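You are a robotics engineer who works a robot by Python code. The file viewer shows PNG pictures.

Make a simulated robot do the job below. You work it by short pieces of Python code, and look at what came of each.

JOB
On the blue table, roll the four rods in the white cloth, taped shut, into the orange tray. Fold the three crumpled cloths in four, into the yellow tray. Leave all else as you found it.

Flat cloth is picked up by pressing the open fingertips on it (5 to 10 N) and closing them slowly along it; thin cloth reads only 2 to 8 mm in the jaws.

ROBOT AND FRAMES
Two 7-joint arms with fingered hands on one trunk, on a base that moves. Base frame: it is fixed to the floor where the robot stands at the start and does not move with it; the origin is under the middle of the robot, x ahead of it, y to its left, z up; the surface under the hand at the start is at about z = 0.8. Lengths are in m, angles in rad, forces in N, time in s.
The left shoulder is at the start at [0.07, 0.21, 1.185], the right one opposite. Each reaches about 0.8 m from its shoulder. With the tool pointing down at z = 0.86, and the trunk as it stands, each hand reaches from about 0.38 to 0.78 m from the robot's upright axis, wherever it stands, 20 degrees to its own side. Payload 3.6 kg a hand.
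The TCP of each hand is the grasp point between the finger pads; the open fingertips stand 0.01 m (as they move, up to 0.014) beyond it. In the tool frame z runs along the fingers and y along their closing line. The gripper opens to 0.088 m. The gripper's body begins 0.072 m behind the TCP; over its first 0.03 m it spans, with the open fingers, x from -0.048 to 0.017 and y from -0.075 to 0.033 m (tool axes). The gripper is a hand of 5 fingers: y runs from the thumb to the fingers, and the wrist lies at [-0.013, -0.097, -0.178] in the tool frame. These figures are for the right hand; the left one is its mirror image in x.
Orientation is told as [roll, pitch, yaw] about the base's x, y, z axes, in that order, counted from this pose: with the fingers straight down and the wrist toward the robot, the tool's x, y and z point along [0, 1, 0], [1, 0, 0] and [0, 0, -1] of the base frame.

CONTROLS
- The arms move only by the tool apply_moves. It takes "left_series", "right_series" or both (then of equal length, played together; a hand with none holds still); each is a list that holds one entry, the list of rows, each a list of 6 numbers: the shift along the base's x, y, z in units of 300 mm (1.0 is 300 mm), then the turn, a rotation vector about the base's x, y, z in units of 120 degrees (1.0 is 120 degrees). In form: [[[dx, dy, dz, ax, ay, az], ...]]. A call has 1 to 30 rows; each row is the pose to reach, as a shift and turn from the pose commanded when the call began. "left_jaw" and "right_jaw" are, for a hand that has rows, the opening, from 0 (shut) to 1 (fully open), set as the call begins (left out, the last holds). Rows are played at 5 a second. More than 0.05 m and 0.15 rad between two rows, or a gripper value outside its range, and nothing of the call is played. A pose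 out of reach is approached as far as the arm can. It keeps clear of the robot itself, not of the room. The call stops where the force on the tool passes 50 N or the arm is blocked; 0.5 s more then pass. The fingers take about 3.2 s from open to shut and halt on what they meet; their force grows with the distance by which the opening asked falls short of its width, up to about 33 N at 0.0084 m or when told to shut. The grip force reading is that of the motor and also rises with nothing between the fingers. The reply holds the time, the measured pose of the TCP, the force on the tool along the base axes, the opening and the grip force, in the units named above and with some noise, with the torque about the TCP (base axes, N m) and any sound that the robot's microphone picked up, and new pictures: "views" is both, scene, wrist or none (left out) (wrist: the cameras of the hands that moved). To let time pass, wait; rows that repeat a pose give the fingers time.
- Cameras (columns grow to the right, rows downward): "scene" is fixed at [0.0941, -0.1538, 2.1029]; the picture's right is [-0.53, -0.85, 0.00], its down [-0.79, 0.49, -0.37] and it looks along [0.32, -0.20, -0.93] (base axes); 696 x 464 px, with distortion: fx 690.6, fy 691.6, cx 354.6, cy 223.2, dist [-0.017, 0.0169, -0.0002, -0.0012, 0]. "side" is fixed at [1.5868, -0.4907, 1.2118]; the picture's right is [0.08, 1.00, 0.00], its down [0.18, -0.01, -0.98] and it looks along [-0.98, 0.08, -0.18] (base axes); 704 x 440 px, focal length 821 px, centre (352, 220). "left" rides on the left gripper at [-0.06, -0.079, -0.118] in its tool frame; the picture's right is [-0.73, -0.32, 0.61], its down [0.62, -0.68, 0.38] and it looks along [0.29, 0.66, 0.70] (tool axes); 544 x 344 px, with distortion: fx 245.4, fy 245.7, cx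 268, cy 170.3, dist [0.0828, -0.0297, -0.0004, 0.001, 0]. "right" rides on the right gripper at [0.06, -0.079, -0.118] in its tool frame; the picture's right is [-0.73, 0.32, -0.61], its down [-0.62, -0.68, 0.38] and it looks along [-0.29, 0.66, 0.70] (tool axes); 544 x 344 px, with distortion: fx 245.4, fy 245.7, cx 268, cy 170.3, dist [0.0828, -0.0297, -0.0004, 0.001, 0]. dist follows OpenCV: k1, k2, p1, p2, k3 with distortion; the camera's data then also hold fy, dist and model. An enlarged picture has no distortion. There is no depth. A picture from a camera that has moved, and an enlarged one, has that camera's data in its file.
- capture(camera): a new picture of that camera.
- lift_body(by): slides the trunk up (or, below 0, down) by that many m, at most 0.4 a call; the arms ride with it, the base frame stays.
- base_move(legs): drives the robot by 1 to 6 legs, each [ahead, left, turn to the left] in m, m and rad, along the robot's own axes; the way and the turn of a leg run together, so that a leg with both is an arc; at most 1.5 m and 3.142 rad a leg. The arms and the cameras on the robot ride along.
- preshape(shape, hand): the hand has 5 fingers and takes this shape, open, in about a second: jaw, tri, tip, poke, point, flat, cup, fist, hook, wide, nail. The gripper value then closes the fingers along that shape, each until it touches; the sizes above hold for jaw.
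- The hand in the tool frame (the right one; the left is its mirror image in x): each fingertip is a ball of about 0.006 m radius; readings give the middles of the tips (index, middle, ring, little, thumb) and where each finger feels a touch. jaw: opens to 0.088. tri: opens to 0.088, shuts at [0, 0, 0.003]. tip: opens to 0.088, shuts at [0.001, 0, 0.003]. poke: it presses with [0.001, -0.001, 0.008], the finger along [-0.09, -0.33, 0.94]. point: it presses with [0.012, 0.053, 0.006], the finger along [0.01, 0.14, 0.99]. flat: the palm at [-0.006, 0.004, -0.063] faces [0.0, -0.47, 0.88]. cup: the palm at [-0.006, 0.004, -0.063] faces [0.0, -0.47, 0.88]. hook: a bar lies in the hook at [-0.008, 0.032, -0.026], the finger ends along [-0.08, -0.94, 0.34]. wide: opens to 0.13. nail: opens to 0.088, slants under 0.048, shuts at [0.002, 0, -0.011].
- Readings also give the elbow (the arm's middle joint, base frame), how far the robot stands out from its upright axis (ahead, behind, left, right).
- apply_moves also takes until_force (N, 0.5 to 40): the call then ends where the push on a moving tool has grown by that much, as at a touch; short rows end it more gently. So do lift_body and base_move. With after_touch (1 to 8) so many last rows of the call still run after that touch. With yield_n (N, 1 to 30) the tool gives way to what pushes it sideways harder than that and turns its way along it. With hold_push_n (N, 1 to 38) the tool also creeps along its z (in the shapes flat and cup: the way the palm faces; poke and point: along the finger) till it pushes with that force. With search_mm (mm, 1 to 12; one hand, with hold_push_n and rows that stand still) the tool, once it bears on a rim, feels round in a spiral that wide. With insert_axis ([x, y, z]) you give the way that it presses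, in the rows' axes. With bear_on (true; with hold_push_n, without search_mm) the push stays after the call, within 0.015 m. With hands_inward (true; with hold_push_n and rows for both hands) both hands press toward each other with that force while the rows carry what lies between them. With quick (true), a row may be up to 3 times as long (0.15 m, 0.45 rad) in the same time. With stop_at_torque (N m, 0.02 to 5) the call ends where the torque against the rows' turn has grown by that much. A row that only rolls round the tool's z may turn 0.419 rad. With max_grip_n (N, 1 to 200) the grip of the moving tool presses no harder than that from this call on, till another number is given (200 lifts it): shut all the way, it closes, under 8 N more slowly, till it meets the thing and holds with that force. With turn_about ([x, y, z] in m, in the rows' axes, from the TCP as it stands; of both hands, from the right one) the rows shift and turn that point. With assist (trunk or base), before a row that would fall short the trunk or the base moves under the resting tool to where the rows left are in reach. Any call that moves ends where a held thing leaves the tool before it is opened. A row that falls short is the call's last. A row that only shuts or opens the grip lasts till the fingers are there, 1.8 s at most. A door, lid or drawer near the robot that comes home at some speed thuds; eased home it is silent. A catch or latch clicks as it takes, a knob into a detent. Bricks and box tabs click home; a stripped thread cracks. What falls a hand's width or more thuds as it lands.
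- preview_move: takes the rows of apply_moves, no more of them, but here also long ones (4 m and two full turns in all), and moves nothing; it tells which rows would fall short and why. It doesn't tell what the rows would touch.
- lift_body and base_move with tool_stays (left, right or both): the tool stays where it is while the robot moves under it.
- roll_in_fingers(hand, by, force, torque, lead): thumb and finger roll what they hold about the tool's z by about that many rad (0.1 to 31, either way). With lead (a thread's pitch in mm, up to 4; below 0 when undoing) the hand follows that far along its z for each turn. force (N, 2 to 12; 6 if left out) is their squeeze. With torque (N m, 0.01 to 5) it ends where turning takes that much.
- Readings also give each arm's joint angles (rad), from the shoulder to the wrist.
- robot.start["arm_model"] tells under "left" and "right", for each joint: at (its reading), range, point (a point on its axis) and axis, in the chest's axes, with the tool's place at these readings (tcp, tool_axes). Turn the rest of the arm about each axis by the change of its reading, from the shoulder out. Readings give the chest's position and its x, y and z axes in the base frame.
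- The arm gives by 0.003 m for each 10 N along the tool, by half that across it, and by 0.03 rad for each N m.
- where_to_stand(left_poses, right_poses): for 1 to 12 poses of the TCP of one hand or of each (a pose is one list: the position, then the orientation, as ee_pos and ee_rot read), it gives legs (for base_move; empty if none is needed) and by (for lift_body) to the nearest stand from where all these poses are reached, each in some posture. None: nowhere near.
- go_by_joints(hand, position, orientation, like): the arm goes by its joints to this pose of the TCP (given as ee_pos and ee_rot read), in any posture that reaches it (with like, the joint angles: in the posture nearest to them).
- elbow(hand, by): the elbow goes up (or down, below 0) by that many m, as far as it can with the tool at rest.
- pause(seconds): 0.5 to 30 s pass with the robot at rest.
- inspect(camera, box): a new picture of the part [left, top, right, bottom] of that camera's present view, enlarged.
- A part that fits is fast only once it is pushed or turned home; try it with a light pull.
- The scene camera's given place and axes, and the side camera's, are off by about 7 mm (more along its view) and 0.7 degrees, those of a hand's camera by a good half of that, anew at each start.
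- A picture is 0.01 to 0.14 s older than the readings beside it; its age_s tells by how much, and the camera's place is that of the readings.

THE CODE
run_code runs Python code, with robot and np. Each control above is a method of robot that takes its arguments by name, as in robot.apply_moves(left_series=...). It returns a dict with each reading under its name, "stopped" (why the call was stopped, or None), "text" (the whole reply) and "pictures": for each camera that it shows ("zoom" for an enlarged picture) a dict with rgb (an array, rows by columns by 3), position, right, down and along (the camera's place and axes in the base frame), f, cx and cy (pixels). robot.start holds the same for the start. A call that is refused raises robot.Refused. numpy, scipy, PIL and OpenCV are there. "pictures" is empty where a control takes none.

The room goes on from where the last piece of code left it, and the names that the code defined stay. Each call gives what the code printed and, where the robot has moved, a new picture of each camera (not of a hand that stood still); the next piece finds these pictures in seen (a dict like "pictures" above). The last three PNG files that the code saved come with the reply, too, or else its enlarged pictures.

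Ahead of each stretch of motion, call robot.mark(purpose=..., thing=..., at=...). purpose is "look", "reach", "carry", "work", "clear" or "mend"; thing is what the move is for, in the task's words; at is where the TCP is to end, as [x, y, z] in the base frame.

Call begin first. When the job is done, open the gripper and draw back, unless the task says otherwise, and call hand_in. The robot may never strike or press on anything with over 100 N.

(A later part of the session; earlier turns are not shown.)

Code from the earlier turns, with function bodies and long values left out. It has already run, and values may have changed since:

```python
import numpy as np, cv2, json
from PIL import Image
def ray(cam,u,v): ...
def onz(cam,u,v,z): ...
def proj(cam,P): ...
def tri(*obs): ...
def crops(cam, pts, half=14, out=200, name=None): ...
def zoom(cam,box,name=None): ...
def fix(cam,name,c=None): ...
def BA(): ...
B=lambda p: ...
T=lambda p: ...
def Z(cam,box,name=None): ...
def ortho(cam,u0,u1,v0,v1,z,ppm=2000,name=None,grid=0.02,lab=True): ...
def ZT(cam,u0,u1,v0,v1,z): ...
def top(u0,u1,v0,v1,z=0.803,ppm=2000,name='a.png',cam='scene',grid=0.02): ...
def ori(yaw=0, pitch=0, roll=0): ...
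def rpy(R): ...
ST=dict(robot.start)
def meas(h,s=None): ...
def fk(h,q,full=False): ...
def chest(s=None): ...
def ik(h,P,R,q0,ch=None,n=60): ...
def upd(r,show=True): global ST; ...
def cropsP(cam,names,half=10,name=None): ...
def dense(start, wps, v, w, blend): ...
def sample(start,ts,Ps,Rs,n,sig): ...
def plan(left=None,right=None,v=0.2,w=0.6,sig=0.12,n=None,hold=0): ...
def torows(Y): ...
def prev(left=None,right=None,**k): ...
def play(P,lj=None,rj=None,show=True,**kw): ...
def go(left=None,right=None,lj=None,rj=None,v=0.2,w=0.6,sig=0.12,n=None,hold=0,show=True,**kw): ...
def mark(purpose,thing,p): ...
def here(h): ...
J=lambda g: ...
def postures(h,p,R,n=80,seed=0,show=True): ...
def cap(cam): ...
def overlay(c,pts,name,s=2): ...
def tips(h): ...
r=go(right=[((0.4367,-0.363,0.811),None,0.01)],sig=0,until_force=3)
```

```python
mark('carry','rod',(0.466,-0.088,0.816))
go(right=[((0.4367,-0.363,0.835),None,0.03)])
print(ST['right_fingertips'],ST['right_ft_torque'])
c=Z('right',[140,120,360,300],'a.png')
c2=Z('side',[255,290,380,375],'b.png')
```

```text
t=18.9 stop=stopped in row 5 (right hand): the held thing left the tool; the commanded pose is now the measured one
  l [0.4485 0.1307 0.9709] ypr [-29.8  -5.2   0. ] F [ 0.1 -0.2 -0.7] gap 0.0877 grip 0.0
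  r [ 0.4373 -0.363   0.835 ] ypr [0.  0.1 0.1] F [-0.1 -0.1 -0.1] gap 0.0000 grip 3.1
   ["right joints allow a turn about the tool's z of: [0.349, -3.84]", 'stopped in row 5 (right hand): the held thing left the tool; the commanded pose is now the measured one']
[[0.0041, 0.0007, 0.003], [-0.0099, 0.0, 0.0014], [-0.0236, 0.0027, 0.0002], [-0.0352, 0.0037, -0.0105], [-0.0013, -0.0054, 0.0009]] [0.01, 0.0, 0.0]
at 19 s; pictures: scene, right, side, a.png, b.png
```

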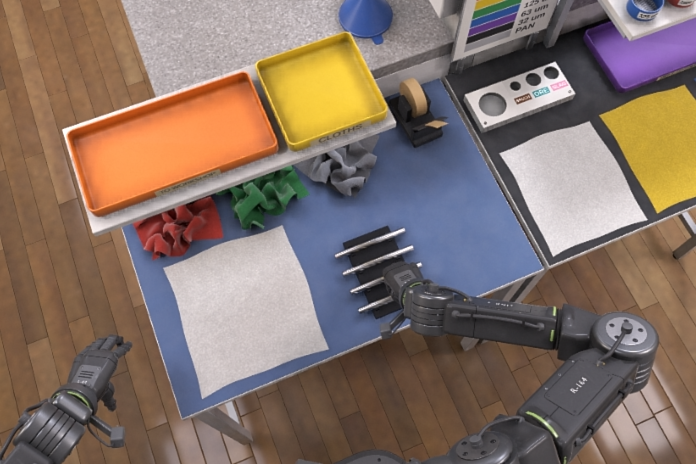

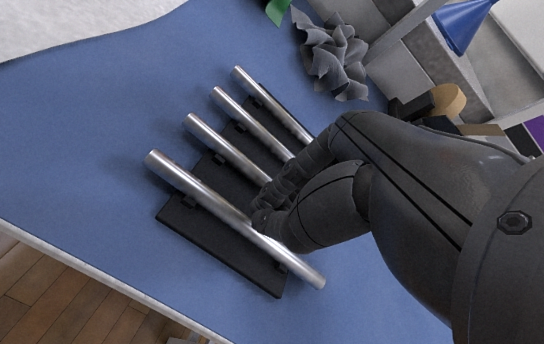

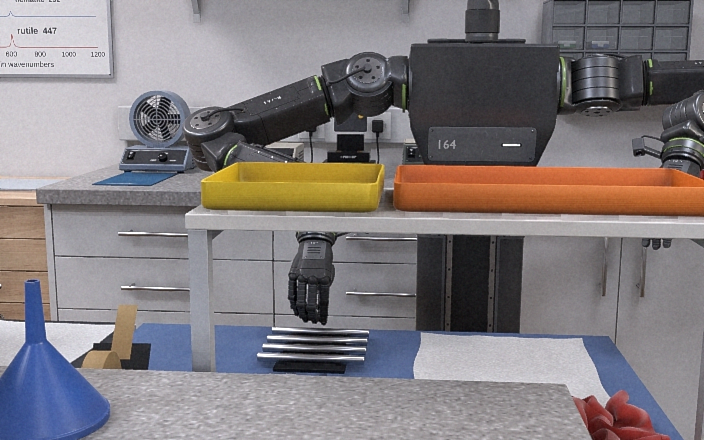

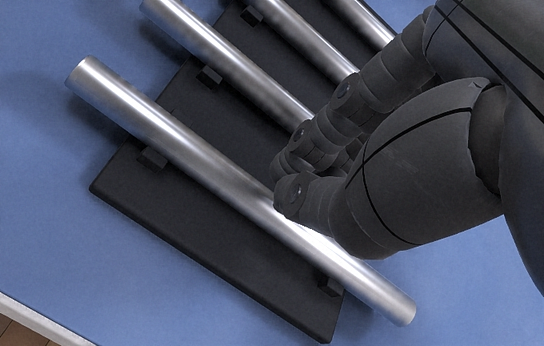

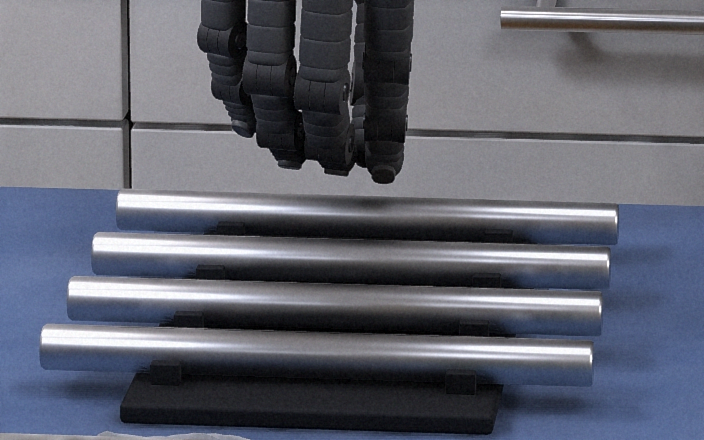

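```python
mark('mend','rod',(0.4345,-0.363,0.815))
go(right=[((0.4345,-0.363,0.828),None,0.01)],rj=J(0.022),sig=0,hold=1)
r=go(right=[((0.4345,-0.363,0.808),None,0.012)],sig=0,until_force=3)
print(ST['right_fingertips'])
c=Z('right',[205,160,325,270],'a.png')
```

```text
t=20.3 stop=None
  l [0.4486 0.1307 0.9709] ypr [-29.8  -5.2   0. ] F [-0.1 -0.3 -0.8] gap 0.0877 grip 0.0
  r [ 0.4342 -0.363   0.8281] ypr [0.  0.1 0.1] F [ 0.3 -0.5  0.3] gap 0.0223 grip 0.1
   ["right joints allow a turn about the tool's z of: [0.349, -3.84]"]
t=22.3 stop=stopped in row 7 (right hand): the force on the tool changed by as much as was asked; the commanded pose now lies on the row's line, as far along as the tool got
  l [0.4487 0.1306 0.9707] ypr [-29.8  -5.2   0. ] F [-0.1 -0.3 -1. ] gap 0.0877 grip 0.0
  r [ 0.4342 -0.3633  0.8163] ypr [0.  0.1 0.1] F [ 0.1 -0.3  0.6] gap 0.0224 grip 0.0
   ["right joints allow a turn about the tool's z of: [0.349, -3.84]", "stopped in row 7 (right hand): the force on the tool changed by as much as was asked; the commanded pose now lies on the row's line, as far along as the tool got"]
[[0.005, 0.0167, 0.0025], [-0.01, 0.0171, 0.0026], [-0.0231, 0.0165, 0.0001], [-0.0359, 0.0188, -0.0106], [-0.0001, -0.0175, 0.0018]]
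at 22 s; pictures: scene, right, side, a.png
```

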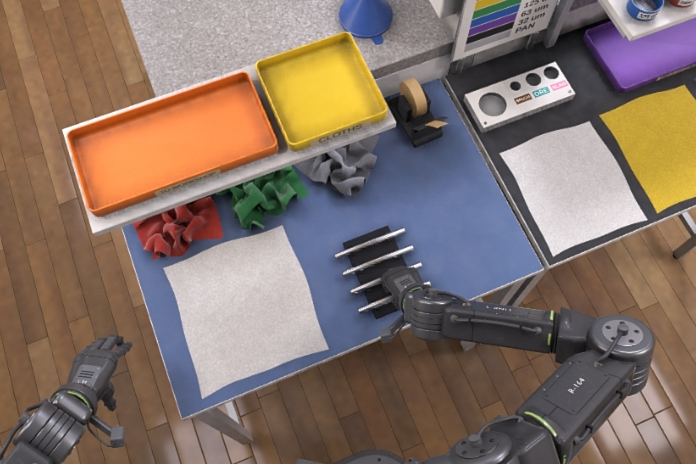

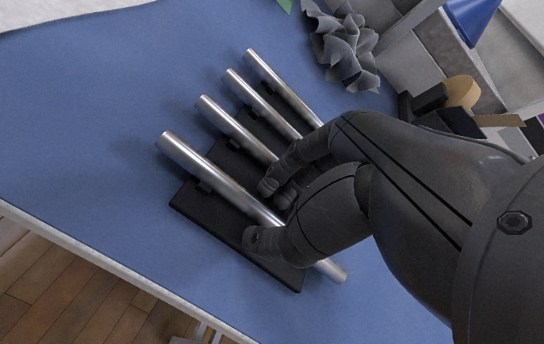

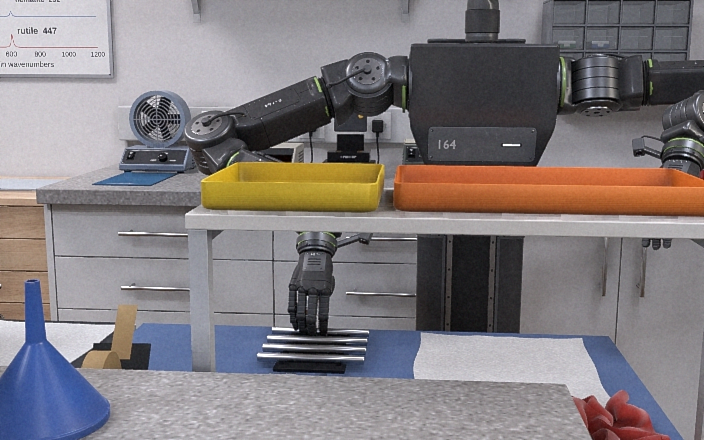

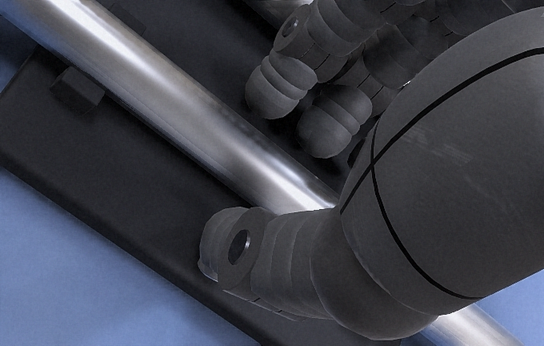

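```python
def still(hs,n): return {h:np.zeros((n,6)) for h in hs}
r=play(still(['right'],6),rj=0.0,max_grip_n=6,hold_push_n=4)
print(ST['right_fingertips'])
c=Z('right',[205,160,325,270],'a.png')
```

```text
t=24.5 stop=None
  l [0.4484 0.1307 0.9709] ypr [-29.8  -5.2   0. ] F [-0.3 -0.  -0.9] gap 0.0877 grip 0.1
  r [ 0.4348 -0.3631  0.8166] ypr [0.  0.  0.1] F [ 0.8 -1.4  4.6] gap 0.0065 grip 5.9
   ["right joints allow a turn about the tool's z of: [0.349, -3.84]", 'right_touch: [[0.0073, 0.0067, 0.0076], [-0.0088, 0.0048, 0.0025], [-0.0237, 0.0052, 0.003], -, [-0.0006, -0.0064, 0.0027]]']
[[0.0055, 0.0086, 0.004], [-0.0094, 0.0096, 0.0027], [-0.0231, 0.0083, 0.0003], [-0.0357, 0.0054, -0.0096], [0.0003, -0.012, 0.0029]]
at 25 s; pictures: scene, right, side, a.png
```

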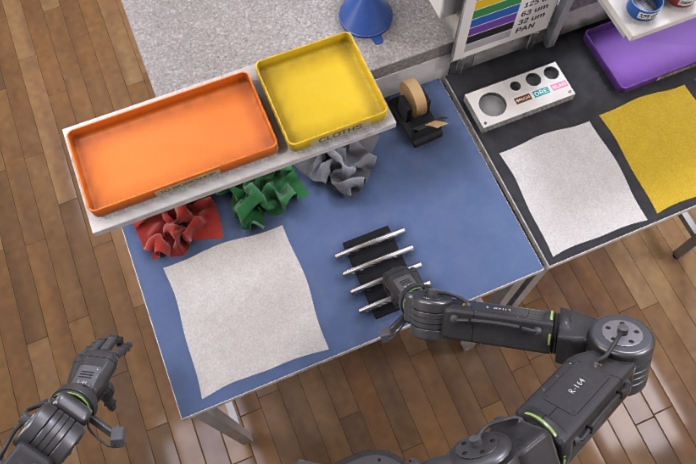

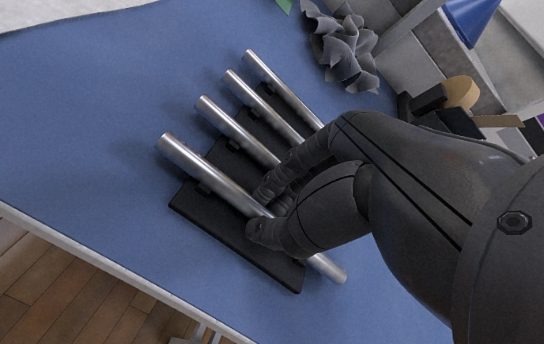

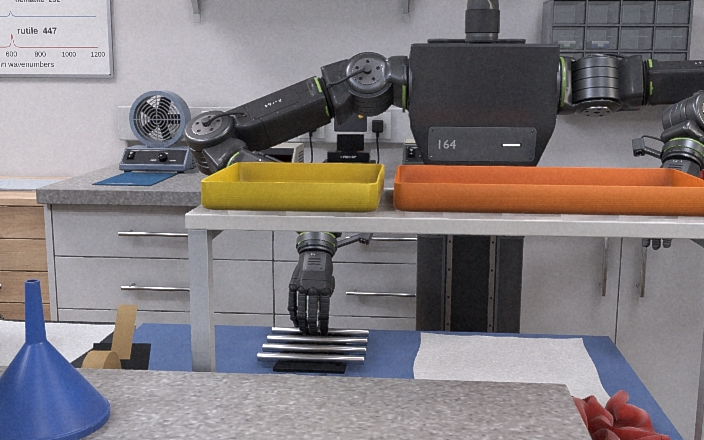

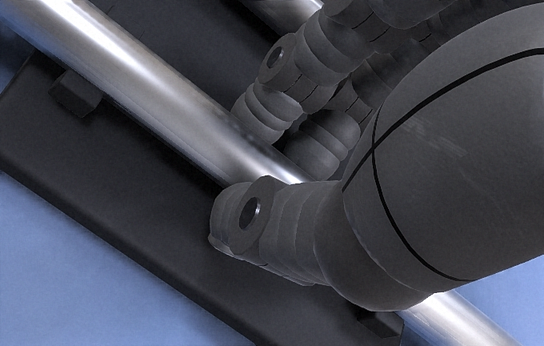

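```python
mark('carry','rod',(0.466,-0.088,0.816))
go(right=[((0.4345,-0.363,0.84),None,0.035)])
print(ST['right_fingertips'],ST['right_ft_torque'])
c2=Z('side',[255,290,380,375],'b.png')
```

```text
t=26.2 stop=None
  l [0.4486 0.1306 0.9709] ypr [-29.8  -5.2   0. ] F [-0.1  0.1 -0.8] gap 0.0877 grip 0.1
  r [ 0.4339 -0.3631  0.8392] ypr [0.  0.1 0.1] F [ 0.1 -0.1 -1.2] gap 0.0061 grip 5.5
   ["right joints allow a turn about the tool's z of: [0.349, -3.84]", 'right_touch: [[0.0057, 0.0052, 0.0035], [-0.0087, 0.0058, 0.0046], [-0.0226, 0.0031, 0.0035], -, [0.0, -0.0065, 0.0034]]']
[[0.0056, 0.0084, 0.0045], [-0.0094, 0.0096, 0.0027], [-0.0229, 0.0079, 0.0008], [-0.0357, 0.0054, -0.0096], [0.0003, -0.012, 0.0029]] [0.03, 0.02, 0.0]
at 26 s; pictures: scene, right, side, b.png
```

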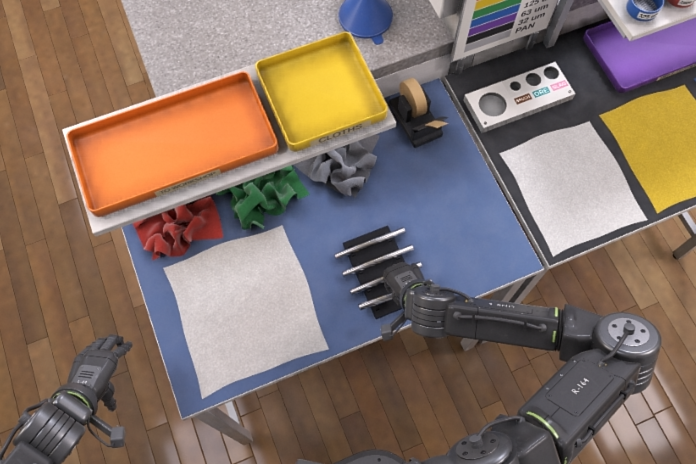

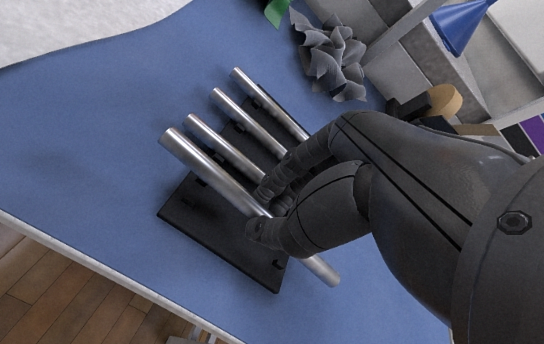

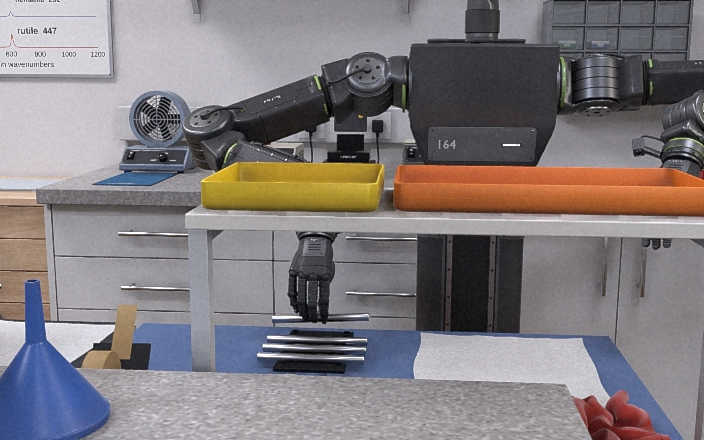

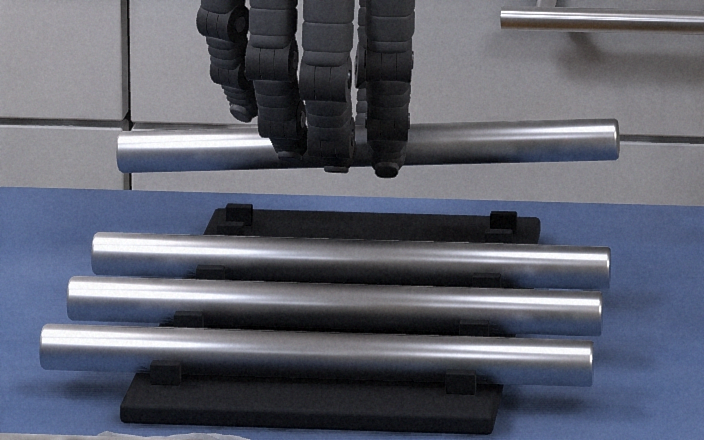

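```python
prev(right=[((0.445,-0.30,0.845),),((0.467,-0.09,0.84),),((0.467,-0.09,0.82),)])
go(right=[((0.445,-0.30,0.845),),((0.467,-0.09,0.84),),((0.467,-0.09,0.821),None,0.05)],v=0.14,sig=0.15)
r=go(right=[((0.467,-0.09,0.809),None,0.012)],sig=0,until_force=3)
print(ST['right_joint angles'])
```

```text
every row is in reach
right fingertips at the last pose, as now bent (base frame): [[0.456, -0.16, 0.815], [0.454, -0.175, 0.816], [0.45, -0.188, 0.818], [0.445, -0.201, 0.829], [0.434, -0.162, 0.816]]
t=30.0 stop=None
  l [0.4486 0.1317 0.9706] ypr [-29.8  -5.3  -0. ] F [ 0.  -0.2 -0.7] gap 0.0877 grip 0.0
  r [ 0.4662 -0.0897  0.8196] ypr [0.  0.1 0.1] F [-0.1 -0.4 -1. ] gap 0.0066 grip 6.0
   ["right joints allow a turn about the tool's z of: [1.745, -1.396]", 'right_touch: [[0.006, 0.0043, 0.0042], [-0.0094, 0.0049, 0.0034], [-0.0228, 0.0031, 0.0028], -, [0.0001, -0.0075, 0.0023]]']
t=31.6 stop=stopped in row 5 (right hand): the force on the tool changed by as much as was asked; the commanded pose now lies on the row's line, as far along as the tool got
  l [0.4487 0.1316 0.9705] ypr [-29.8  -5.2   0. ] F [ 0.1  0.1 -1. ] gap 0.0877 grip 0.0
  r [ 0.4663 -0.0902  0.8131] ypr [ 0.   0.1 -0. ] F [-0.2 -0.5  0.2] gap 0.0073 grip 6.1
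   ["right joints allow a turn about the tool's z of: [1.745, -1.396]", "stopped in row 5 (right hand): the force on the tool changed by as much as was asked; the commanded pose now lies on the row's line, as far along as the tool got", 'right_touch: [[0.0046, 0.0052, 0.0055], [-0.0088, 0.0033, 0.0036], [-0.0229, 0.0031, 0.0034], -, [-0.0005, -0.0072, 0.0043]]']
[1.422, 0.253, -2.056, 1.857, 0.592, -1.295, 1.958]
at 32 s; pictures: scene, right, side
```

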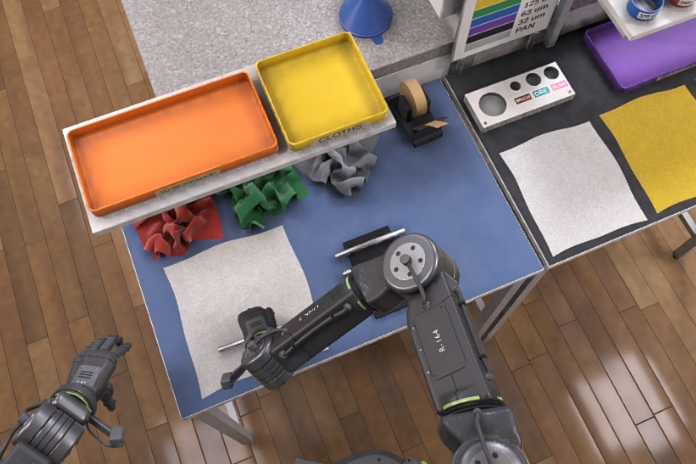

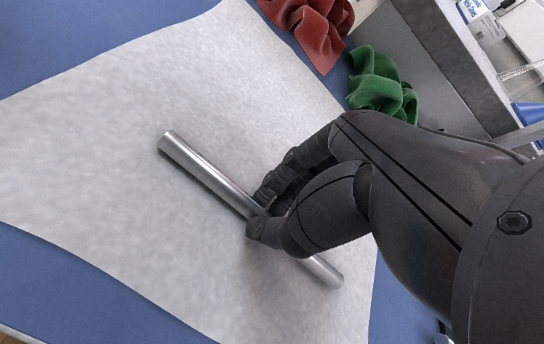

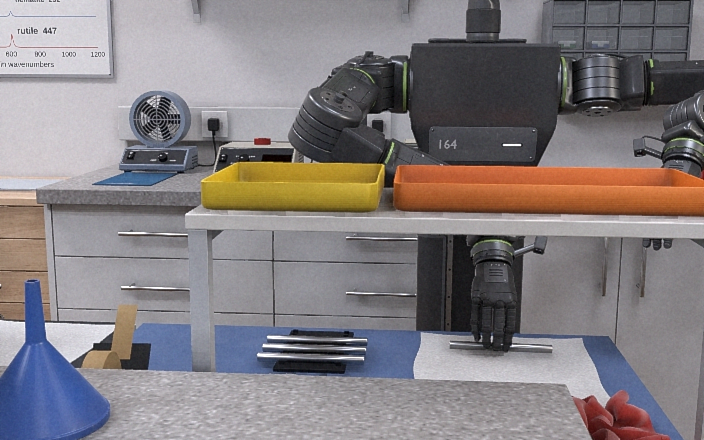

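```python
mark('clear','rod',(0.466,-0.09,0.84))
go(right=[((0.4665,-0.09,0.8145),None,0.003)],rj=J(0.022),sig=0,hold=1,show=False)
mark('reach','rod',(0.4745,-0.366,0.816))
go(right=[((0.4665,-0.09,0.848),None,0.08),((0.4745,-0.366,0.848),),((0.4745,-0.366,0.823),None,0.06)],v=0.19,sig=0.13)
top(0.36,0.70,-0.30,0.10,0.809,2000,'a.png')
```

```text
t=37.6 stop=None
  l [0.4485 0.1308 0.9708] ypr [-29.8  -5.2   0. ] F [-0.3 -0.1 -0.6] gap 0.0877 grip 0.1
  r [ 0.4748 -0.3665  0.8224] ypr [0.  0.1 0.1] F [-0.2 -0.5  0.3] gap 0.0204 grip 0.1
   ["right joints allow a turn about the tool's z of: [1.92, -0.524]"]
at 38 s; pictures: scene, right, side, a.png
```

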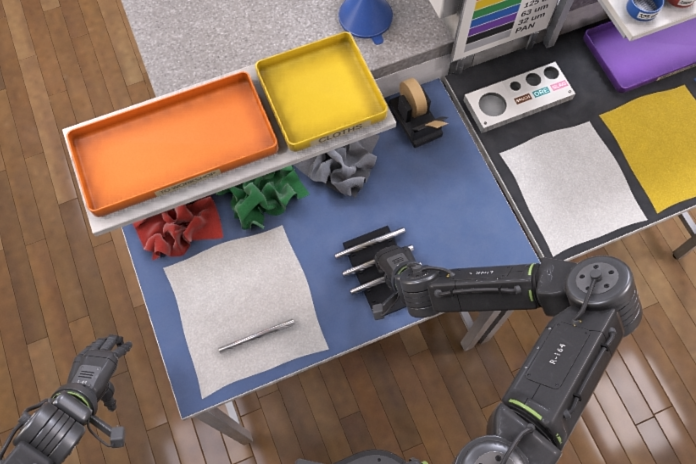

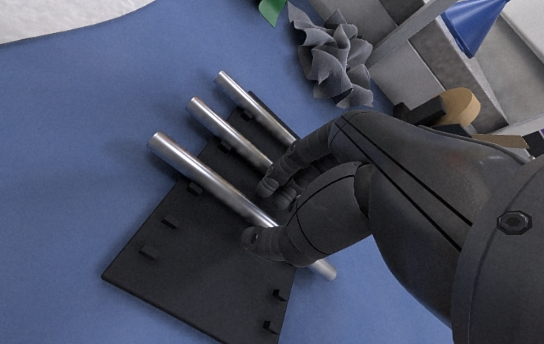

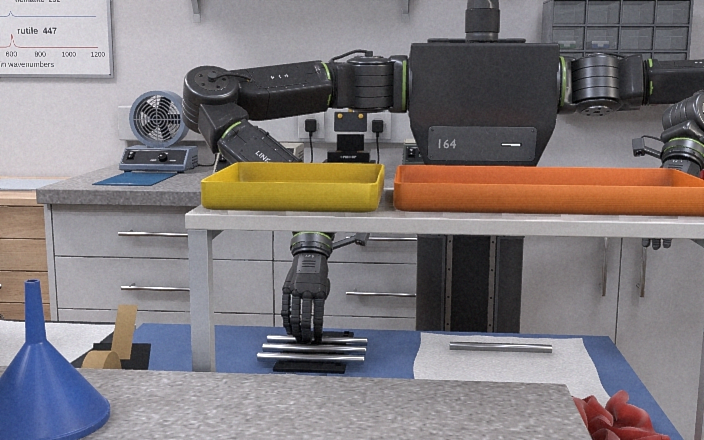

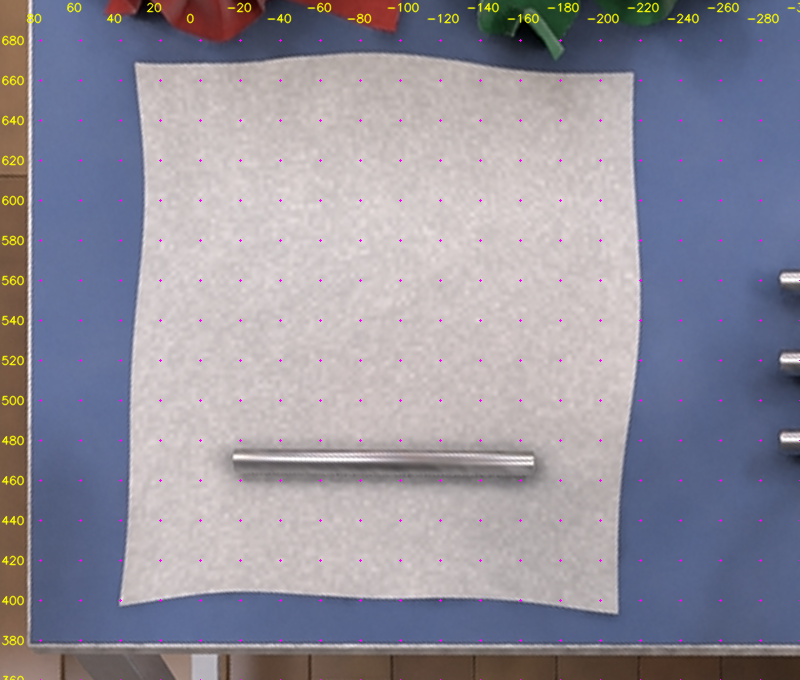

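```python
def pickrod(u,v=-0.366):
    r=go(right=[((u,v,0.811),None,0.012)],sig=0,until_force=3,show=False)
    print('touch z',meas('right')[0][2])
    r=play(still(['right'],5),rj=0.0,max_grip_n=6,hold_push_n=4)
def placerod(u0,u1,v=-0.092):
    p=here('right')
    mark('carry','rod',(u1,v,0.813))
    w=[((p[0],p[1],0.838),None,0.04),((p[0]+(u0-p[0])*.2,-0.30,0.846),),((u0,v,0.842),),((u0,v,0.8175),None,0.05)]
    if abs(u1-u0)>1e-4: w.append(((u1,v,0.8165),None,0.025))
    r=go(right=w,v=0.15,sig=0.12)
    if r['stopped']: return False
    r=go(right=[((u1,v,0.81),None,0.012)],sig=0,until_force=3,show=False);print('touch z',meas('right')[0][2])
    return True
pickrod(0.4745)
placerod(0.497,0.497)
```

```text
touch z 0.8167
t=40.9 stop=None
  l [0.4483 0.131  0.9708] ypr [-29.8  -5.2   0. ] F [-0.1 -0.5 -0.4] gap 0.0877 grip 0.1
  r [ 0.4749 -0.3659  0.8167] ypr [0.1 0.1 0.1] F [-0.2  0.1  4.4] gap 0.0044 grip 5.7
   ["right joints allow a turn about the tool's z of: [1.92, -0.698]", 'right_touch: [[0.0062, 0.0067, 0.0061], [-0.0094, 0.0058, 0.0017], [-0.0231, 0.0057, 0.0024], -, [-0.0003, -0.0081, 0.0037]]']
t=45.5 stop=None
  l [0.4486 0.1316 0.9706] ypr [-29.8  -5.3  -0. ] F [ 0.2 -0.5 -1.6] gap 0.0877 grip 0.1
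  r [ 0.4973 -0.0923  0.8162] ypr [0.  0.1 0.1] F [-0.2  0.1 -1. ] gap 0.0053 grip 5.9
   ["right joints allow a turn about the tool's z of: [1.571, -1.222]", 'right_touch: [[0.0052, 0.0059, 0.0032], [-0.009, 0.0051, 0.0037], [-0.0234, 0.0034, 0.0023], -, [-0.0009, -0.0073, 0.003]]']
touch z 0.8112
at 47 s; pictures: scene, right, side
```

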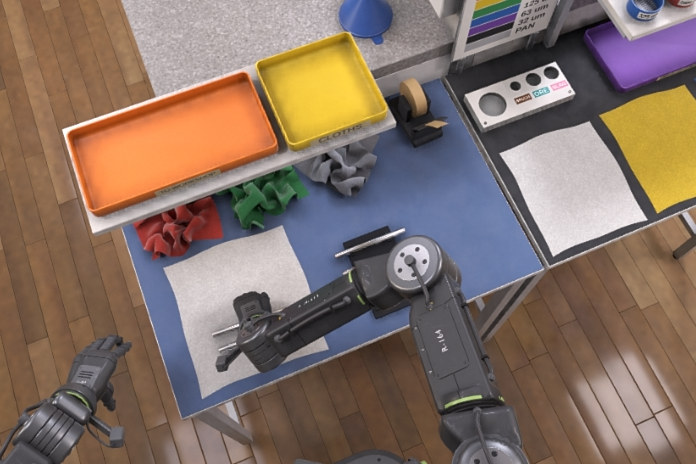

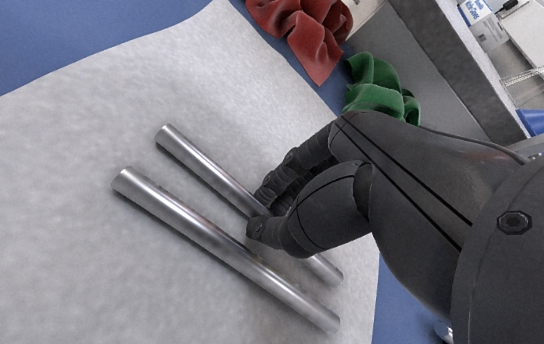

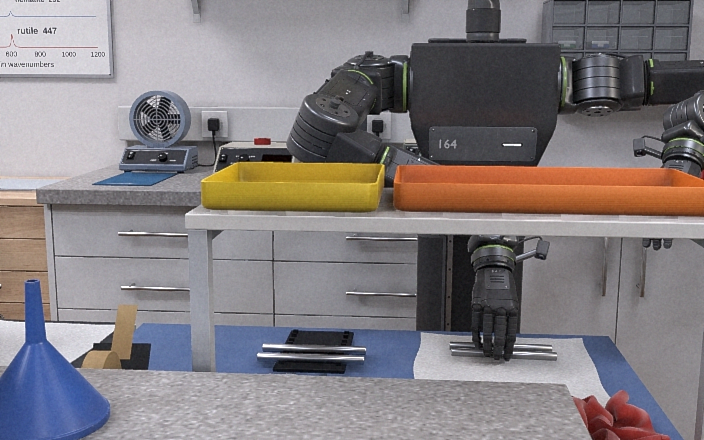

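```python
def leave_to(u,v=-0.366):
    p=here('right')
    mark('clear','rod',(p[0],p[1],0.845))
    go(right=[((p[0]+0.001,p[1],0.8145),None,0.004)],rj=J(0.022),sig=0,hold=1,show=False)
    mark('reach','rod',(u,v,0.816))
    go(right=[((p[0]+0.001,p[1],0.848),None,0.08),((u,v,0.848),),((u,v,0.822),None,0.06)],v=0.19,sig=0.13,show=False)
leave_to(0.5147)
top(0.36,0.70,-0.30,0.10,0.809,2000,'a.png')
pickrod(0.5147)
placerod(0.528,0.510)
```

```text
touch z 0.8164
t=56.3 stop=None
  l [0.4485 0.1311 0.9707] ypr [-29.8  -5.2   0. ] F [ 0.7  0.4 -0.6] gap 0.0877 grip 0.2
  r [ 0.5143 -0.3659  0.8165] ypr [0.1 0.1 0.1] F [-0.1 -0.1  4.7] gap 0.0063 grip 6.0
   ["right joints allow a turn about the tool's z of: [2.269, -0.524]", 'right_touch: [[0.0051, 0.006, 0.003], [-0.0081, 0.0059, 0.0028], [-0.0235, 0.0049, 0.0021], -, [0.001, -0.009, 0.005]]']
t=61.4 stop=None
  l [0.4486 0.1316 0.9706] ypr [-29.8  -5.3  -0. ] F [ 0.3 -0.4 -0.9] gap 0.0877 grip 0.2
  r [ 0.5104 -0.0923  0.8157] ypr [0.  0.1 0.1] F [ 0.7  0.2 -1.2] gap 0.0071 grip 5.8
   ["right joints allow a turn about the tool's z of: [1.571, -1.047]", 'right_touch: [[0.005, 0.0061, 0.0038], [-0.0093, 0.005, 0.0031], [-0.0233, 0.0039, 0.002], -, [-0.0008, -0.0063, 0.0028]]']
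touch z 0.8111
at 63 s; pictures: scene, right, side, a.png
```

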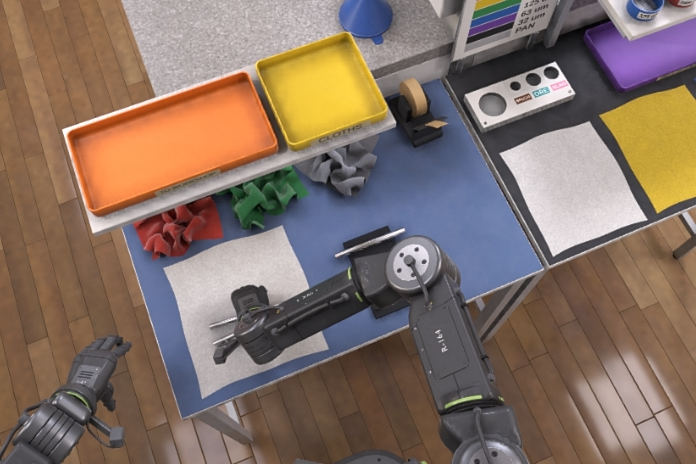

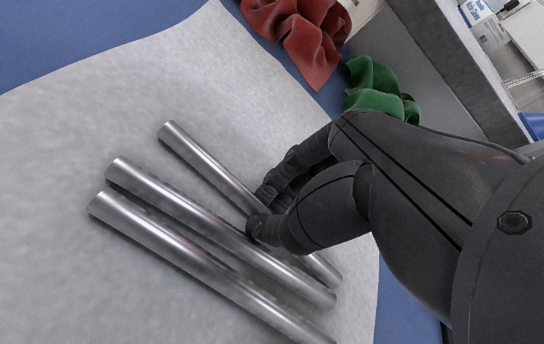

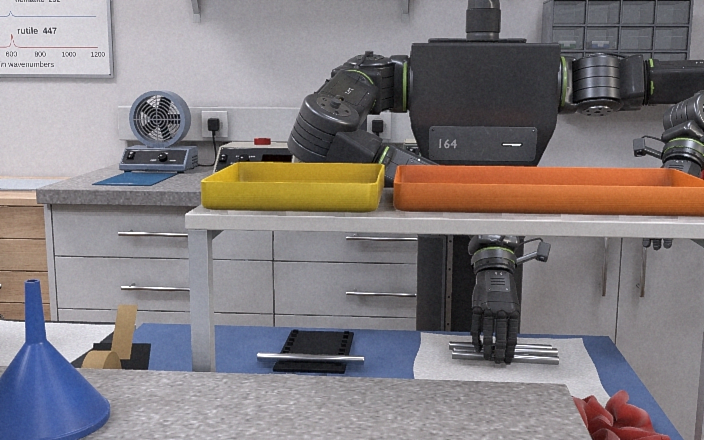

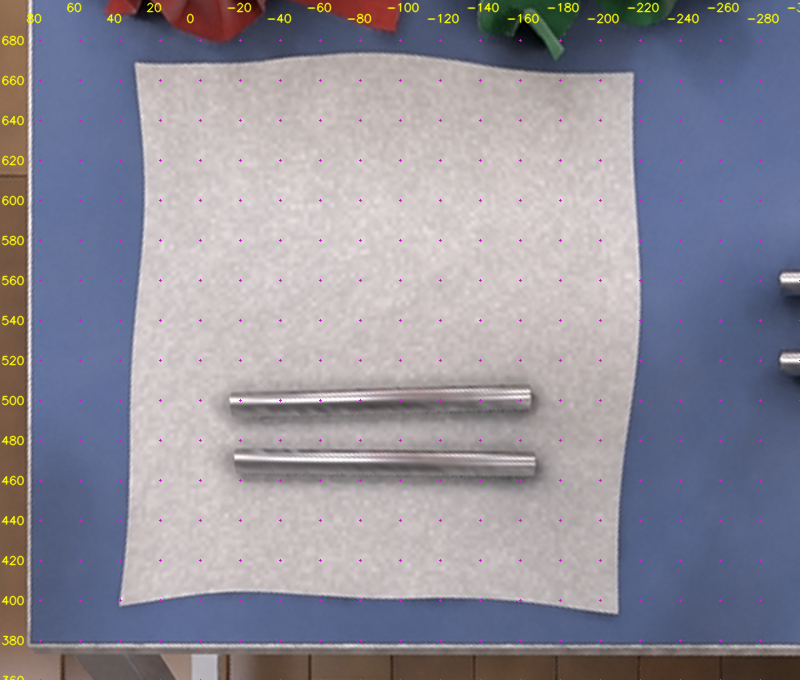

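```python
leave_to(0.555)
top(0.36,0.70,-0.30,0.10,0.809,2000,'a.png')
pickrod(0.555)
placerod(0.541,0.522)
```

```text
touch z 0.8164
t=71.9 stop=None
  l [0.4484 0.1311 0.9708] ypr [-29.8  -5.2   0. ] F [-0.3 -0.6 -0.6] gap 0.0877 grip 0.1
  r [ 0.555  -0.3662  0.8166] ypr [0.1 0.  0.1] F [ 1.2 -0.2  4.2] gap 0.0053 grip 6.3
   ["right joints allow a turn about the tool's z of: [2.094, -0.524]", 'right_touch: [[0.0051, 0.0047, 0.0035], [-0.0082, 0.0056, 0.0072], [-0.0227, 0.0039, 0.0014], -, [-0.0003, -0.0079, 0.0034]]']
t=76.5 stop=None
  l [0.4487 0.1316 0.9705] ypr [-29.8  -5.2   0. ] F [ 0.3  0.1 -0.7] gap 0.0877 grip 0.0
  r [ 0.5219 -0.0917  0.8155] ypr [0.  0.1 0.1] F [ 0.7 -0.1 -0.8] gap 0.0048 grip 6.1
   ["right joints allow a turn about the tool's z of: [1.396, -1.047]", 'right_touch: [[0.0052, 0.0046, 0.0037], [-0.0087, 0.0044, 0.0033], [-0.0226, 0.0036, 0.0027], -, [-0.0003, -0.0082, 0.0044]]']
touch z 0.8118
at 78 s; pictures: scene, right, side, a.png
```

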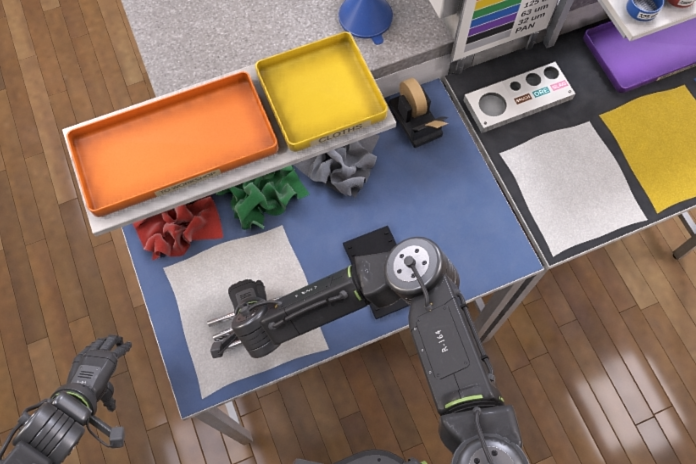

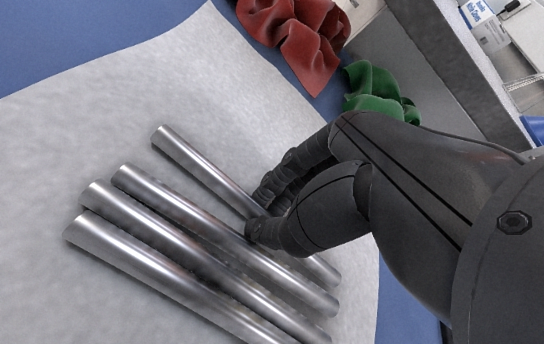

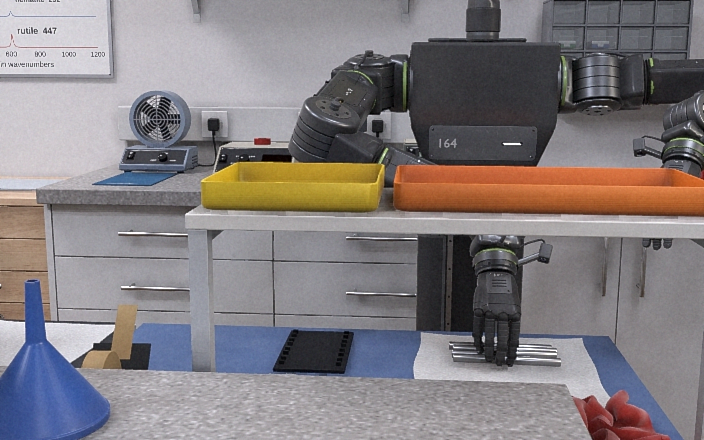

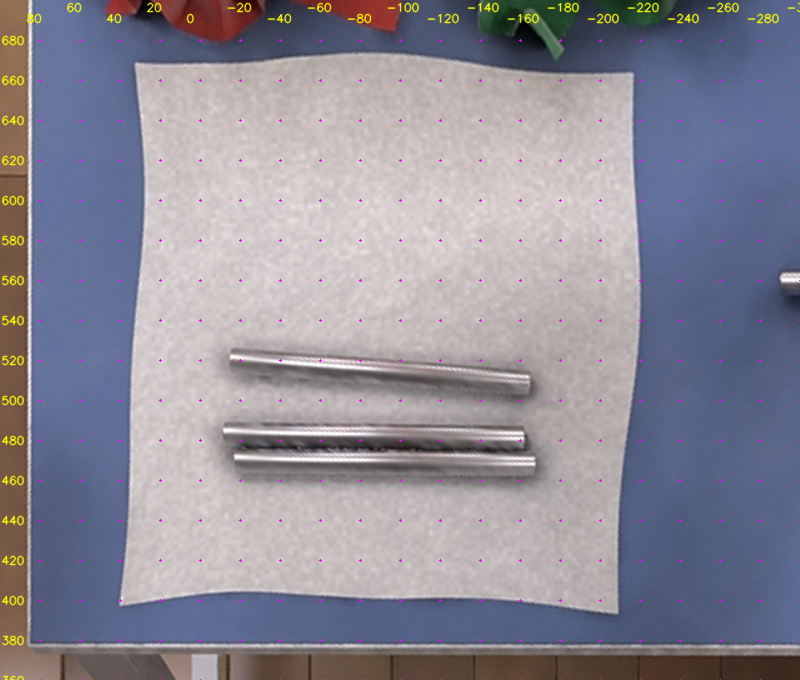

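```python
mark('work','four rods',(0.498,-0.092,0.814))
go(right=[((0.523,-0.092,0.8145),None,0.004),((0.523,-0.092,0.83),None,0.04)],rj=J(0.022),sig=0.05,show=False)
go(right=[((0.505,-0.092,0.834),None,0.02),((0.496,-0.092,0.832),None,0.012)],rj=J(0.082),sig=0.1,show=False)
print(ST['right_finger_gap'],ST['right_fingertips'])
c=cap('right');ortho(c,0.40,0.60,-0.22,0.04,0.809,3000,'a.png')
```

```text
0.0801 [[0.0052, 0.0477, 0.0028], [-0.0089, 0.0472, 0.0029], [-0.0229, 0.0482, -0.0007], [-0.0364, 0.0461, -0.0152], [0.0005, -0.0481, 0.0021]]
at 83 s; pictures: scene, right, side, a.png
```

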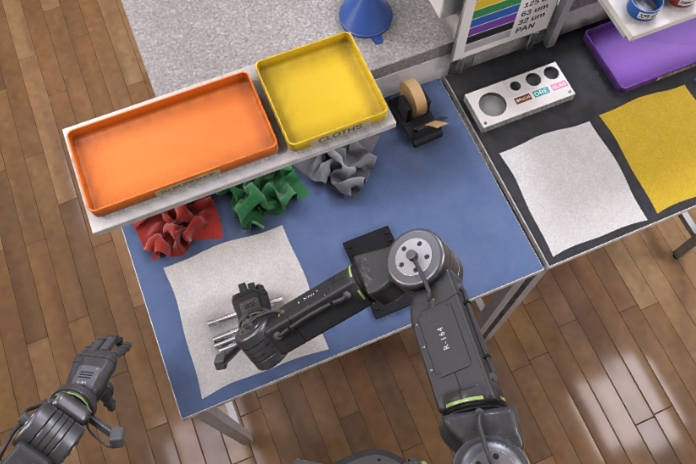

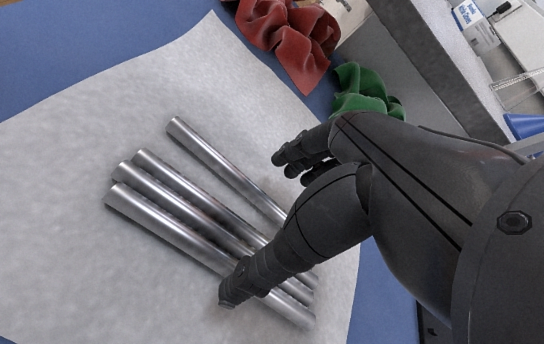

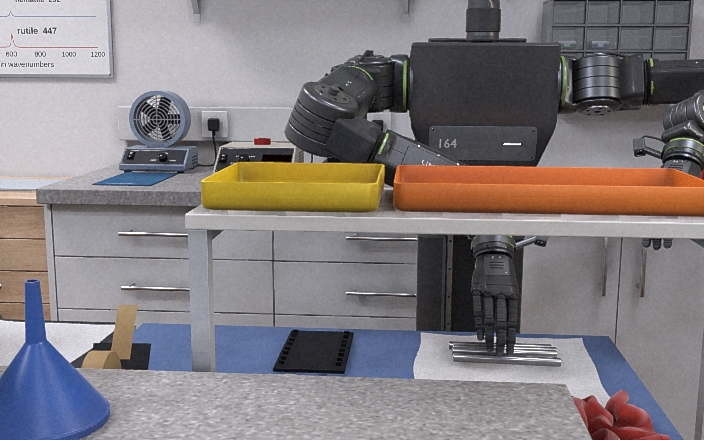

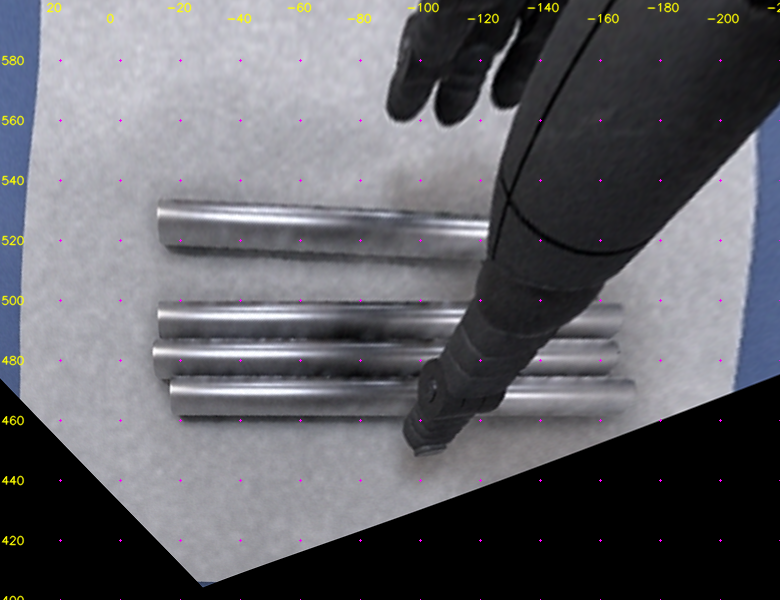

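```python
go(right=[((0.496,-0.092,0.8142),None,0.035)],sig=0.08,show=False)
go(right=[((0.4995,-0.092,0.8142),None,0.003)],rj=J(0.048),sig=0,hold=1)
c=cap('right');ortho(c,0.40,0.60,-0.22,0.04,0.809,3000,'a.png')
```

```text
t=87.2 stop=None
  l [0.4484 0.1317 0.9707] ypr [-29.8  -5.3  -0. ] F [-0.1 -0.3 -0.3] gap 0.0877 grip 0.0
  r [ 0.4986 -0.0925  0.8136] ypr [0.  0.2 0.1] F [-1.5  0.1  0.5] gap 0.0491 grip 0.1
   ["right joints allow a turn about the tool's z of: [1.571, -1.222]", 'right_touch: [-, -, -, -, [0.0001, -0.0273, 0.0045]]']
at 87 s; pictures: scene, right, side, a.png
```

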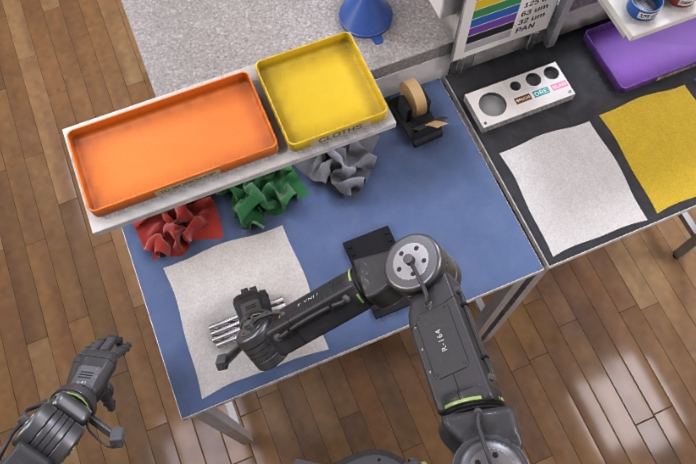

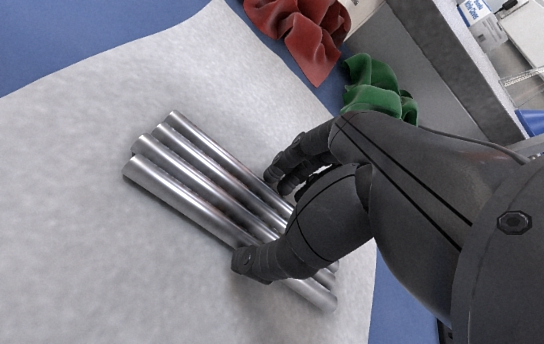

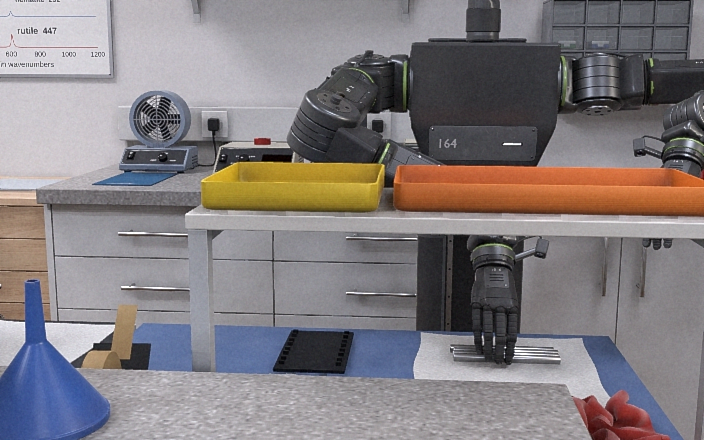

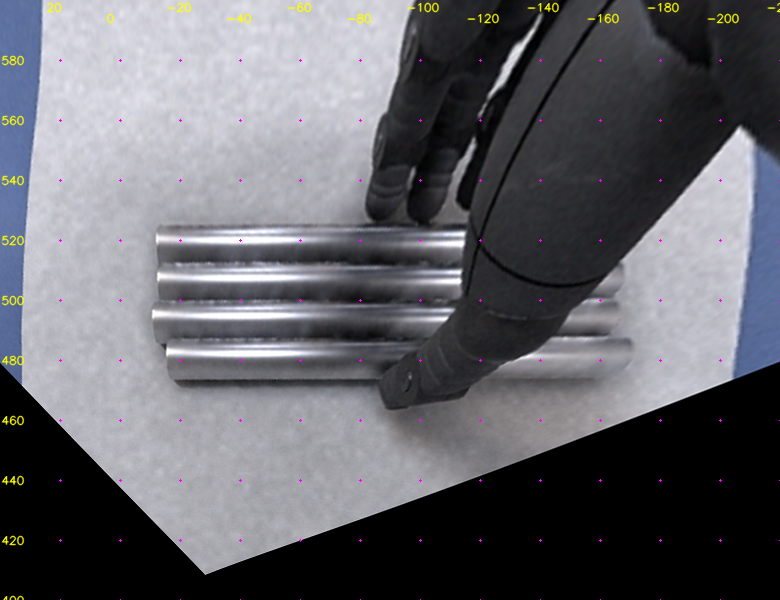

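```python
mark('reach','white cloth',(0.425,-0.165,0.812))
go(right=[((0.4995,-0.092,0.838),None,0.05)],left=[((0.44,0.10,0.93),ori(-22,-3))],rj=J(0.055),lj=J(0.024),sig=0.08,show=False)
L=[((0.428,0.01,0.86),ori(-10)),((0.427,-0.003,0.83),ori(-10),0.06)]
Rr=[((0.46,-0.13,0.848),ori(5),0.08),((0.425,-0.165,0.845),ori(10),0.08),((0.425,-0.165,0.83),ori(10),0.05)]
prev(left=L,right=Rr)
go(left=L,right=Rr,rj=J(0.024),v=0.12)
cl_=cap('left');cr_=cap('right')
a=ortho(cl_,0.37,0.56,-0.24,0.07,0.8025,2500);b=ortho(cr_,0.37,0.56,-0.24,0.07,0.8025,2500)
Image.fromarray(np.vstack([a,b])).save('a.png')
print([T(p) for p in tips('left')],[T(p) for p in tips('right')])
```

```text
every row is in reach
left fingertips at the last pose, as now bent (base frame): [[0.434, -0.082, 0.828], [0.439, -0.069, 0.828], [0.445, -0.056, 0.831], [0.45, -0.044, 0.841], [0.402, -0.065, 0.829]]
right fingertips at the last pose, as now bent (base frame): [[0.425, -0.227, 0.825], [0.425, -0.241, 0.825], [0.426, -0.255, 0.829], [0.429, -0.267, 0.839], [0.358, -0.233, 0.827]]
t=91.7 stop=None
  l [ 0.4257 -0.0024  0.8312] ypr [-10.   -0.5   0.1] F [-0.5 -0.1 -0.2] gap 0.0226 grip 0.1
  r [ 0.4247 -0.1666  0.8294] ypr [10.   0.2  0.4] F [-0.3 -0.1  0.4] gap 0.0245 grip 0.1
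   ["left joints allow a turn about the tool's z of: [1.047, -1.396]", "right joints allow a turn about the tool's z of: [1.396, -1.047]"]
[array([ 0.4431, -0.0101,  0.8266]), array([0.4443, 0.0031, 0.828 ]), array([0.4478, 0.0175, 0.8315]), array([0.4513, 0.0296, 0.8417]), array([0.4084, 0.0009, 0.8295])] [array([ 0.4418, -0.1589,  0.8266]), array([ 0.444 , -0.1725,  0.827 ]), array([ 0.4467, -0.1863,  0.8288]), array([ 0.4507, -0.1981,  0.8387]), array([ 0.4076, -0.1701,  0.8264])]
at 92 s; pictures: scene, right, left, side, a.png
```

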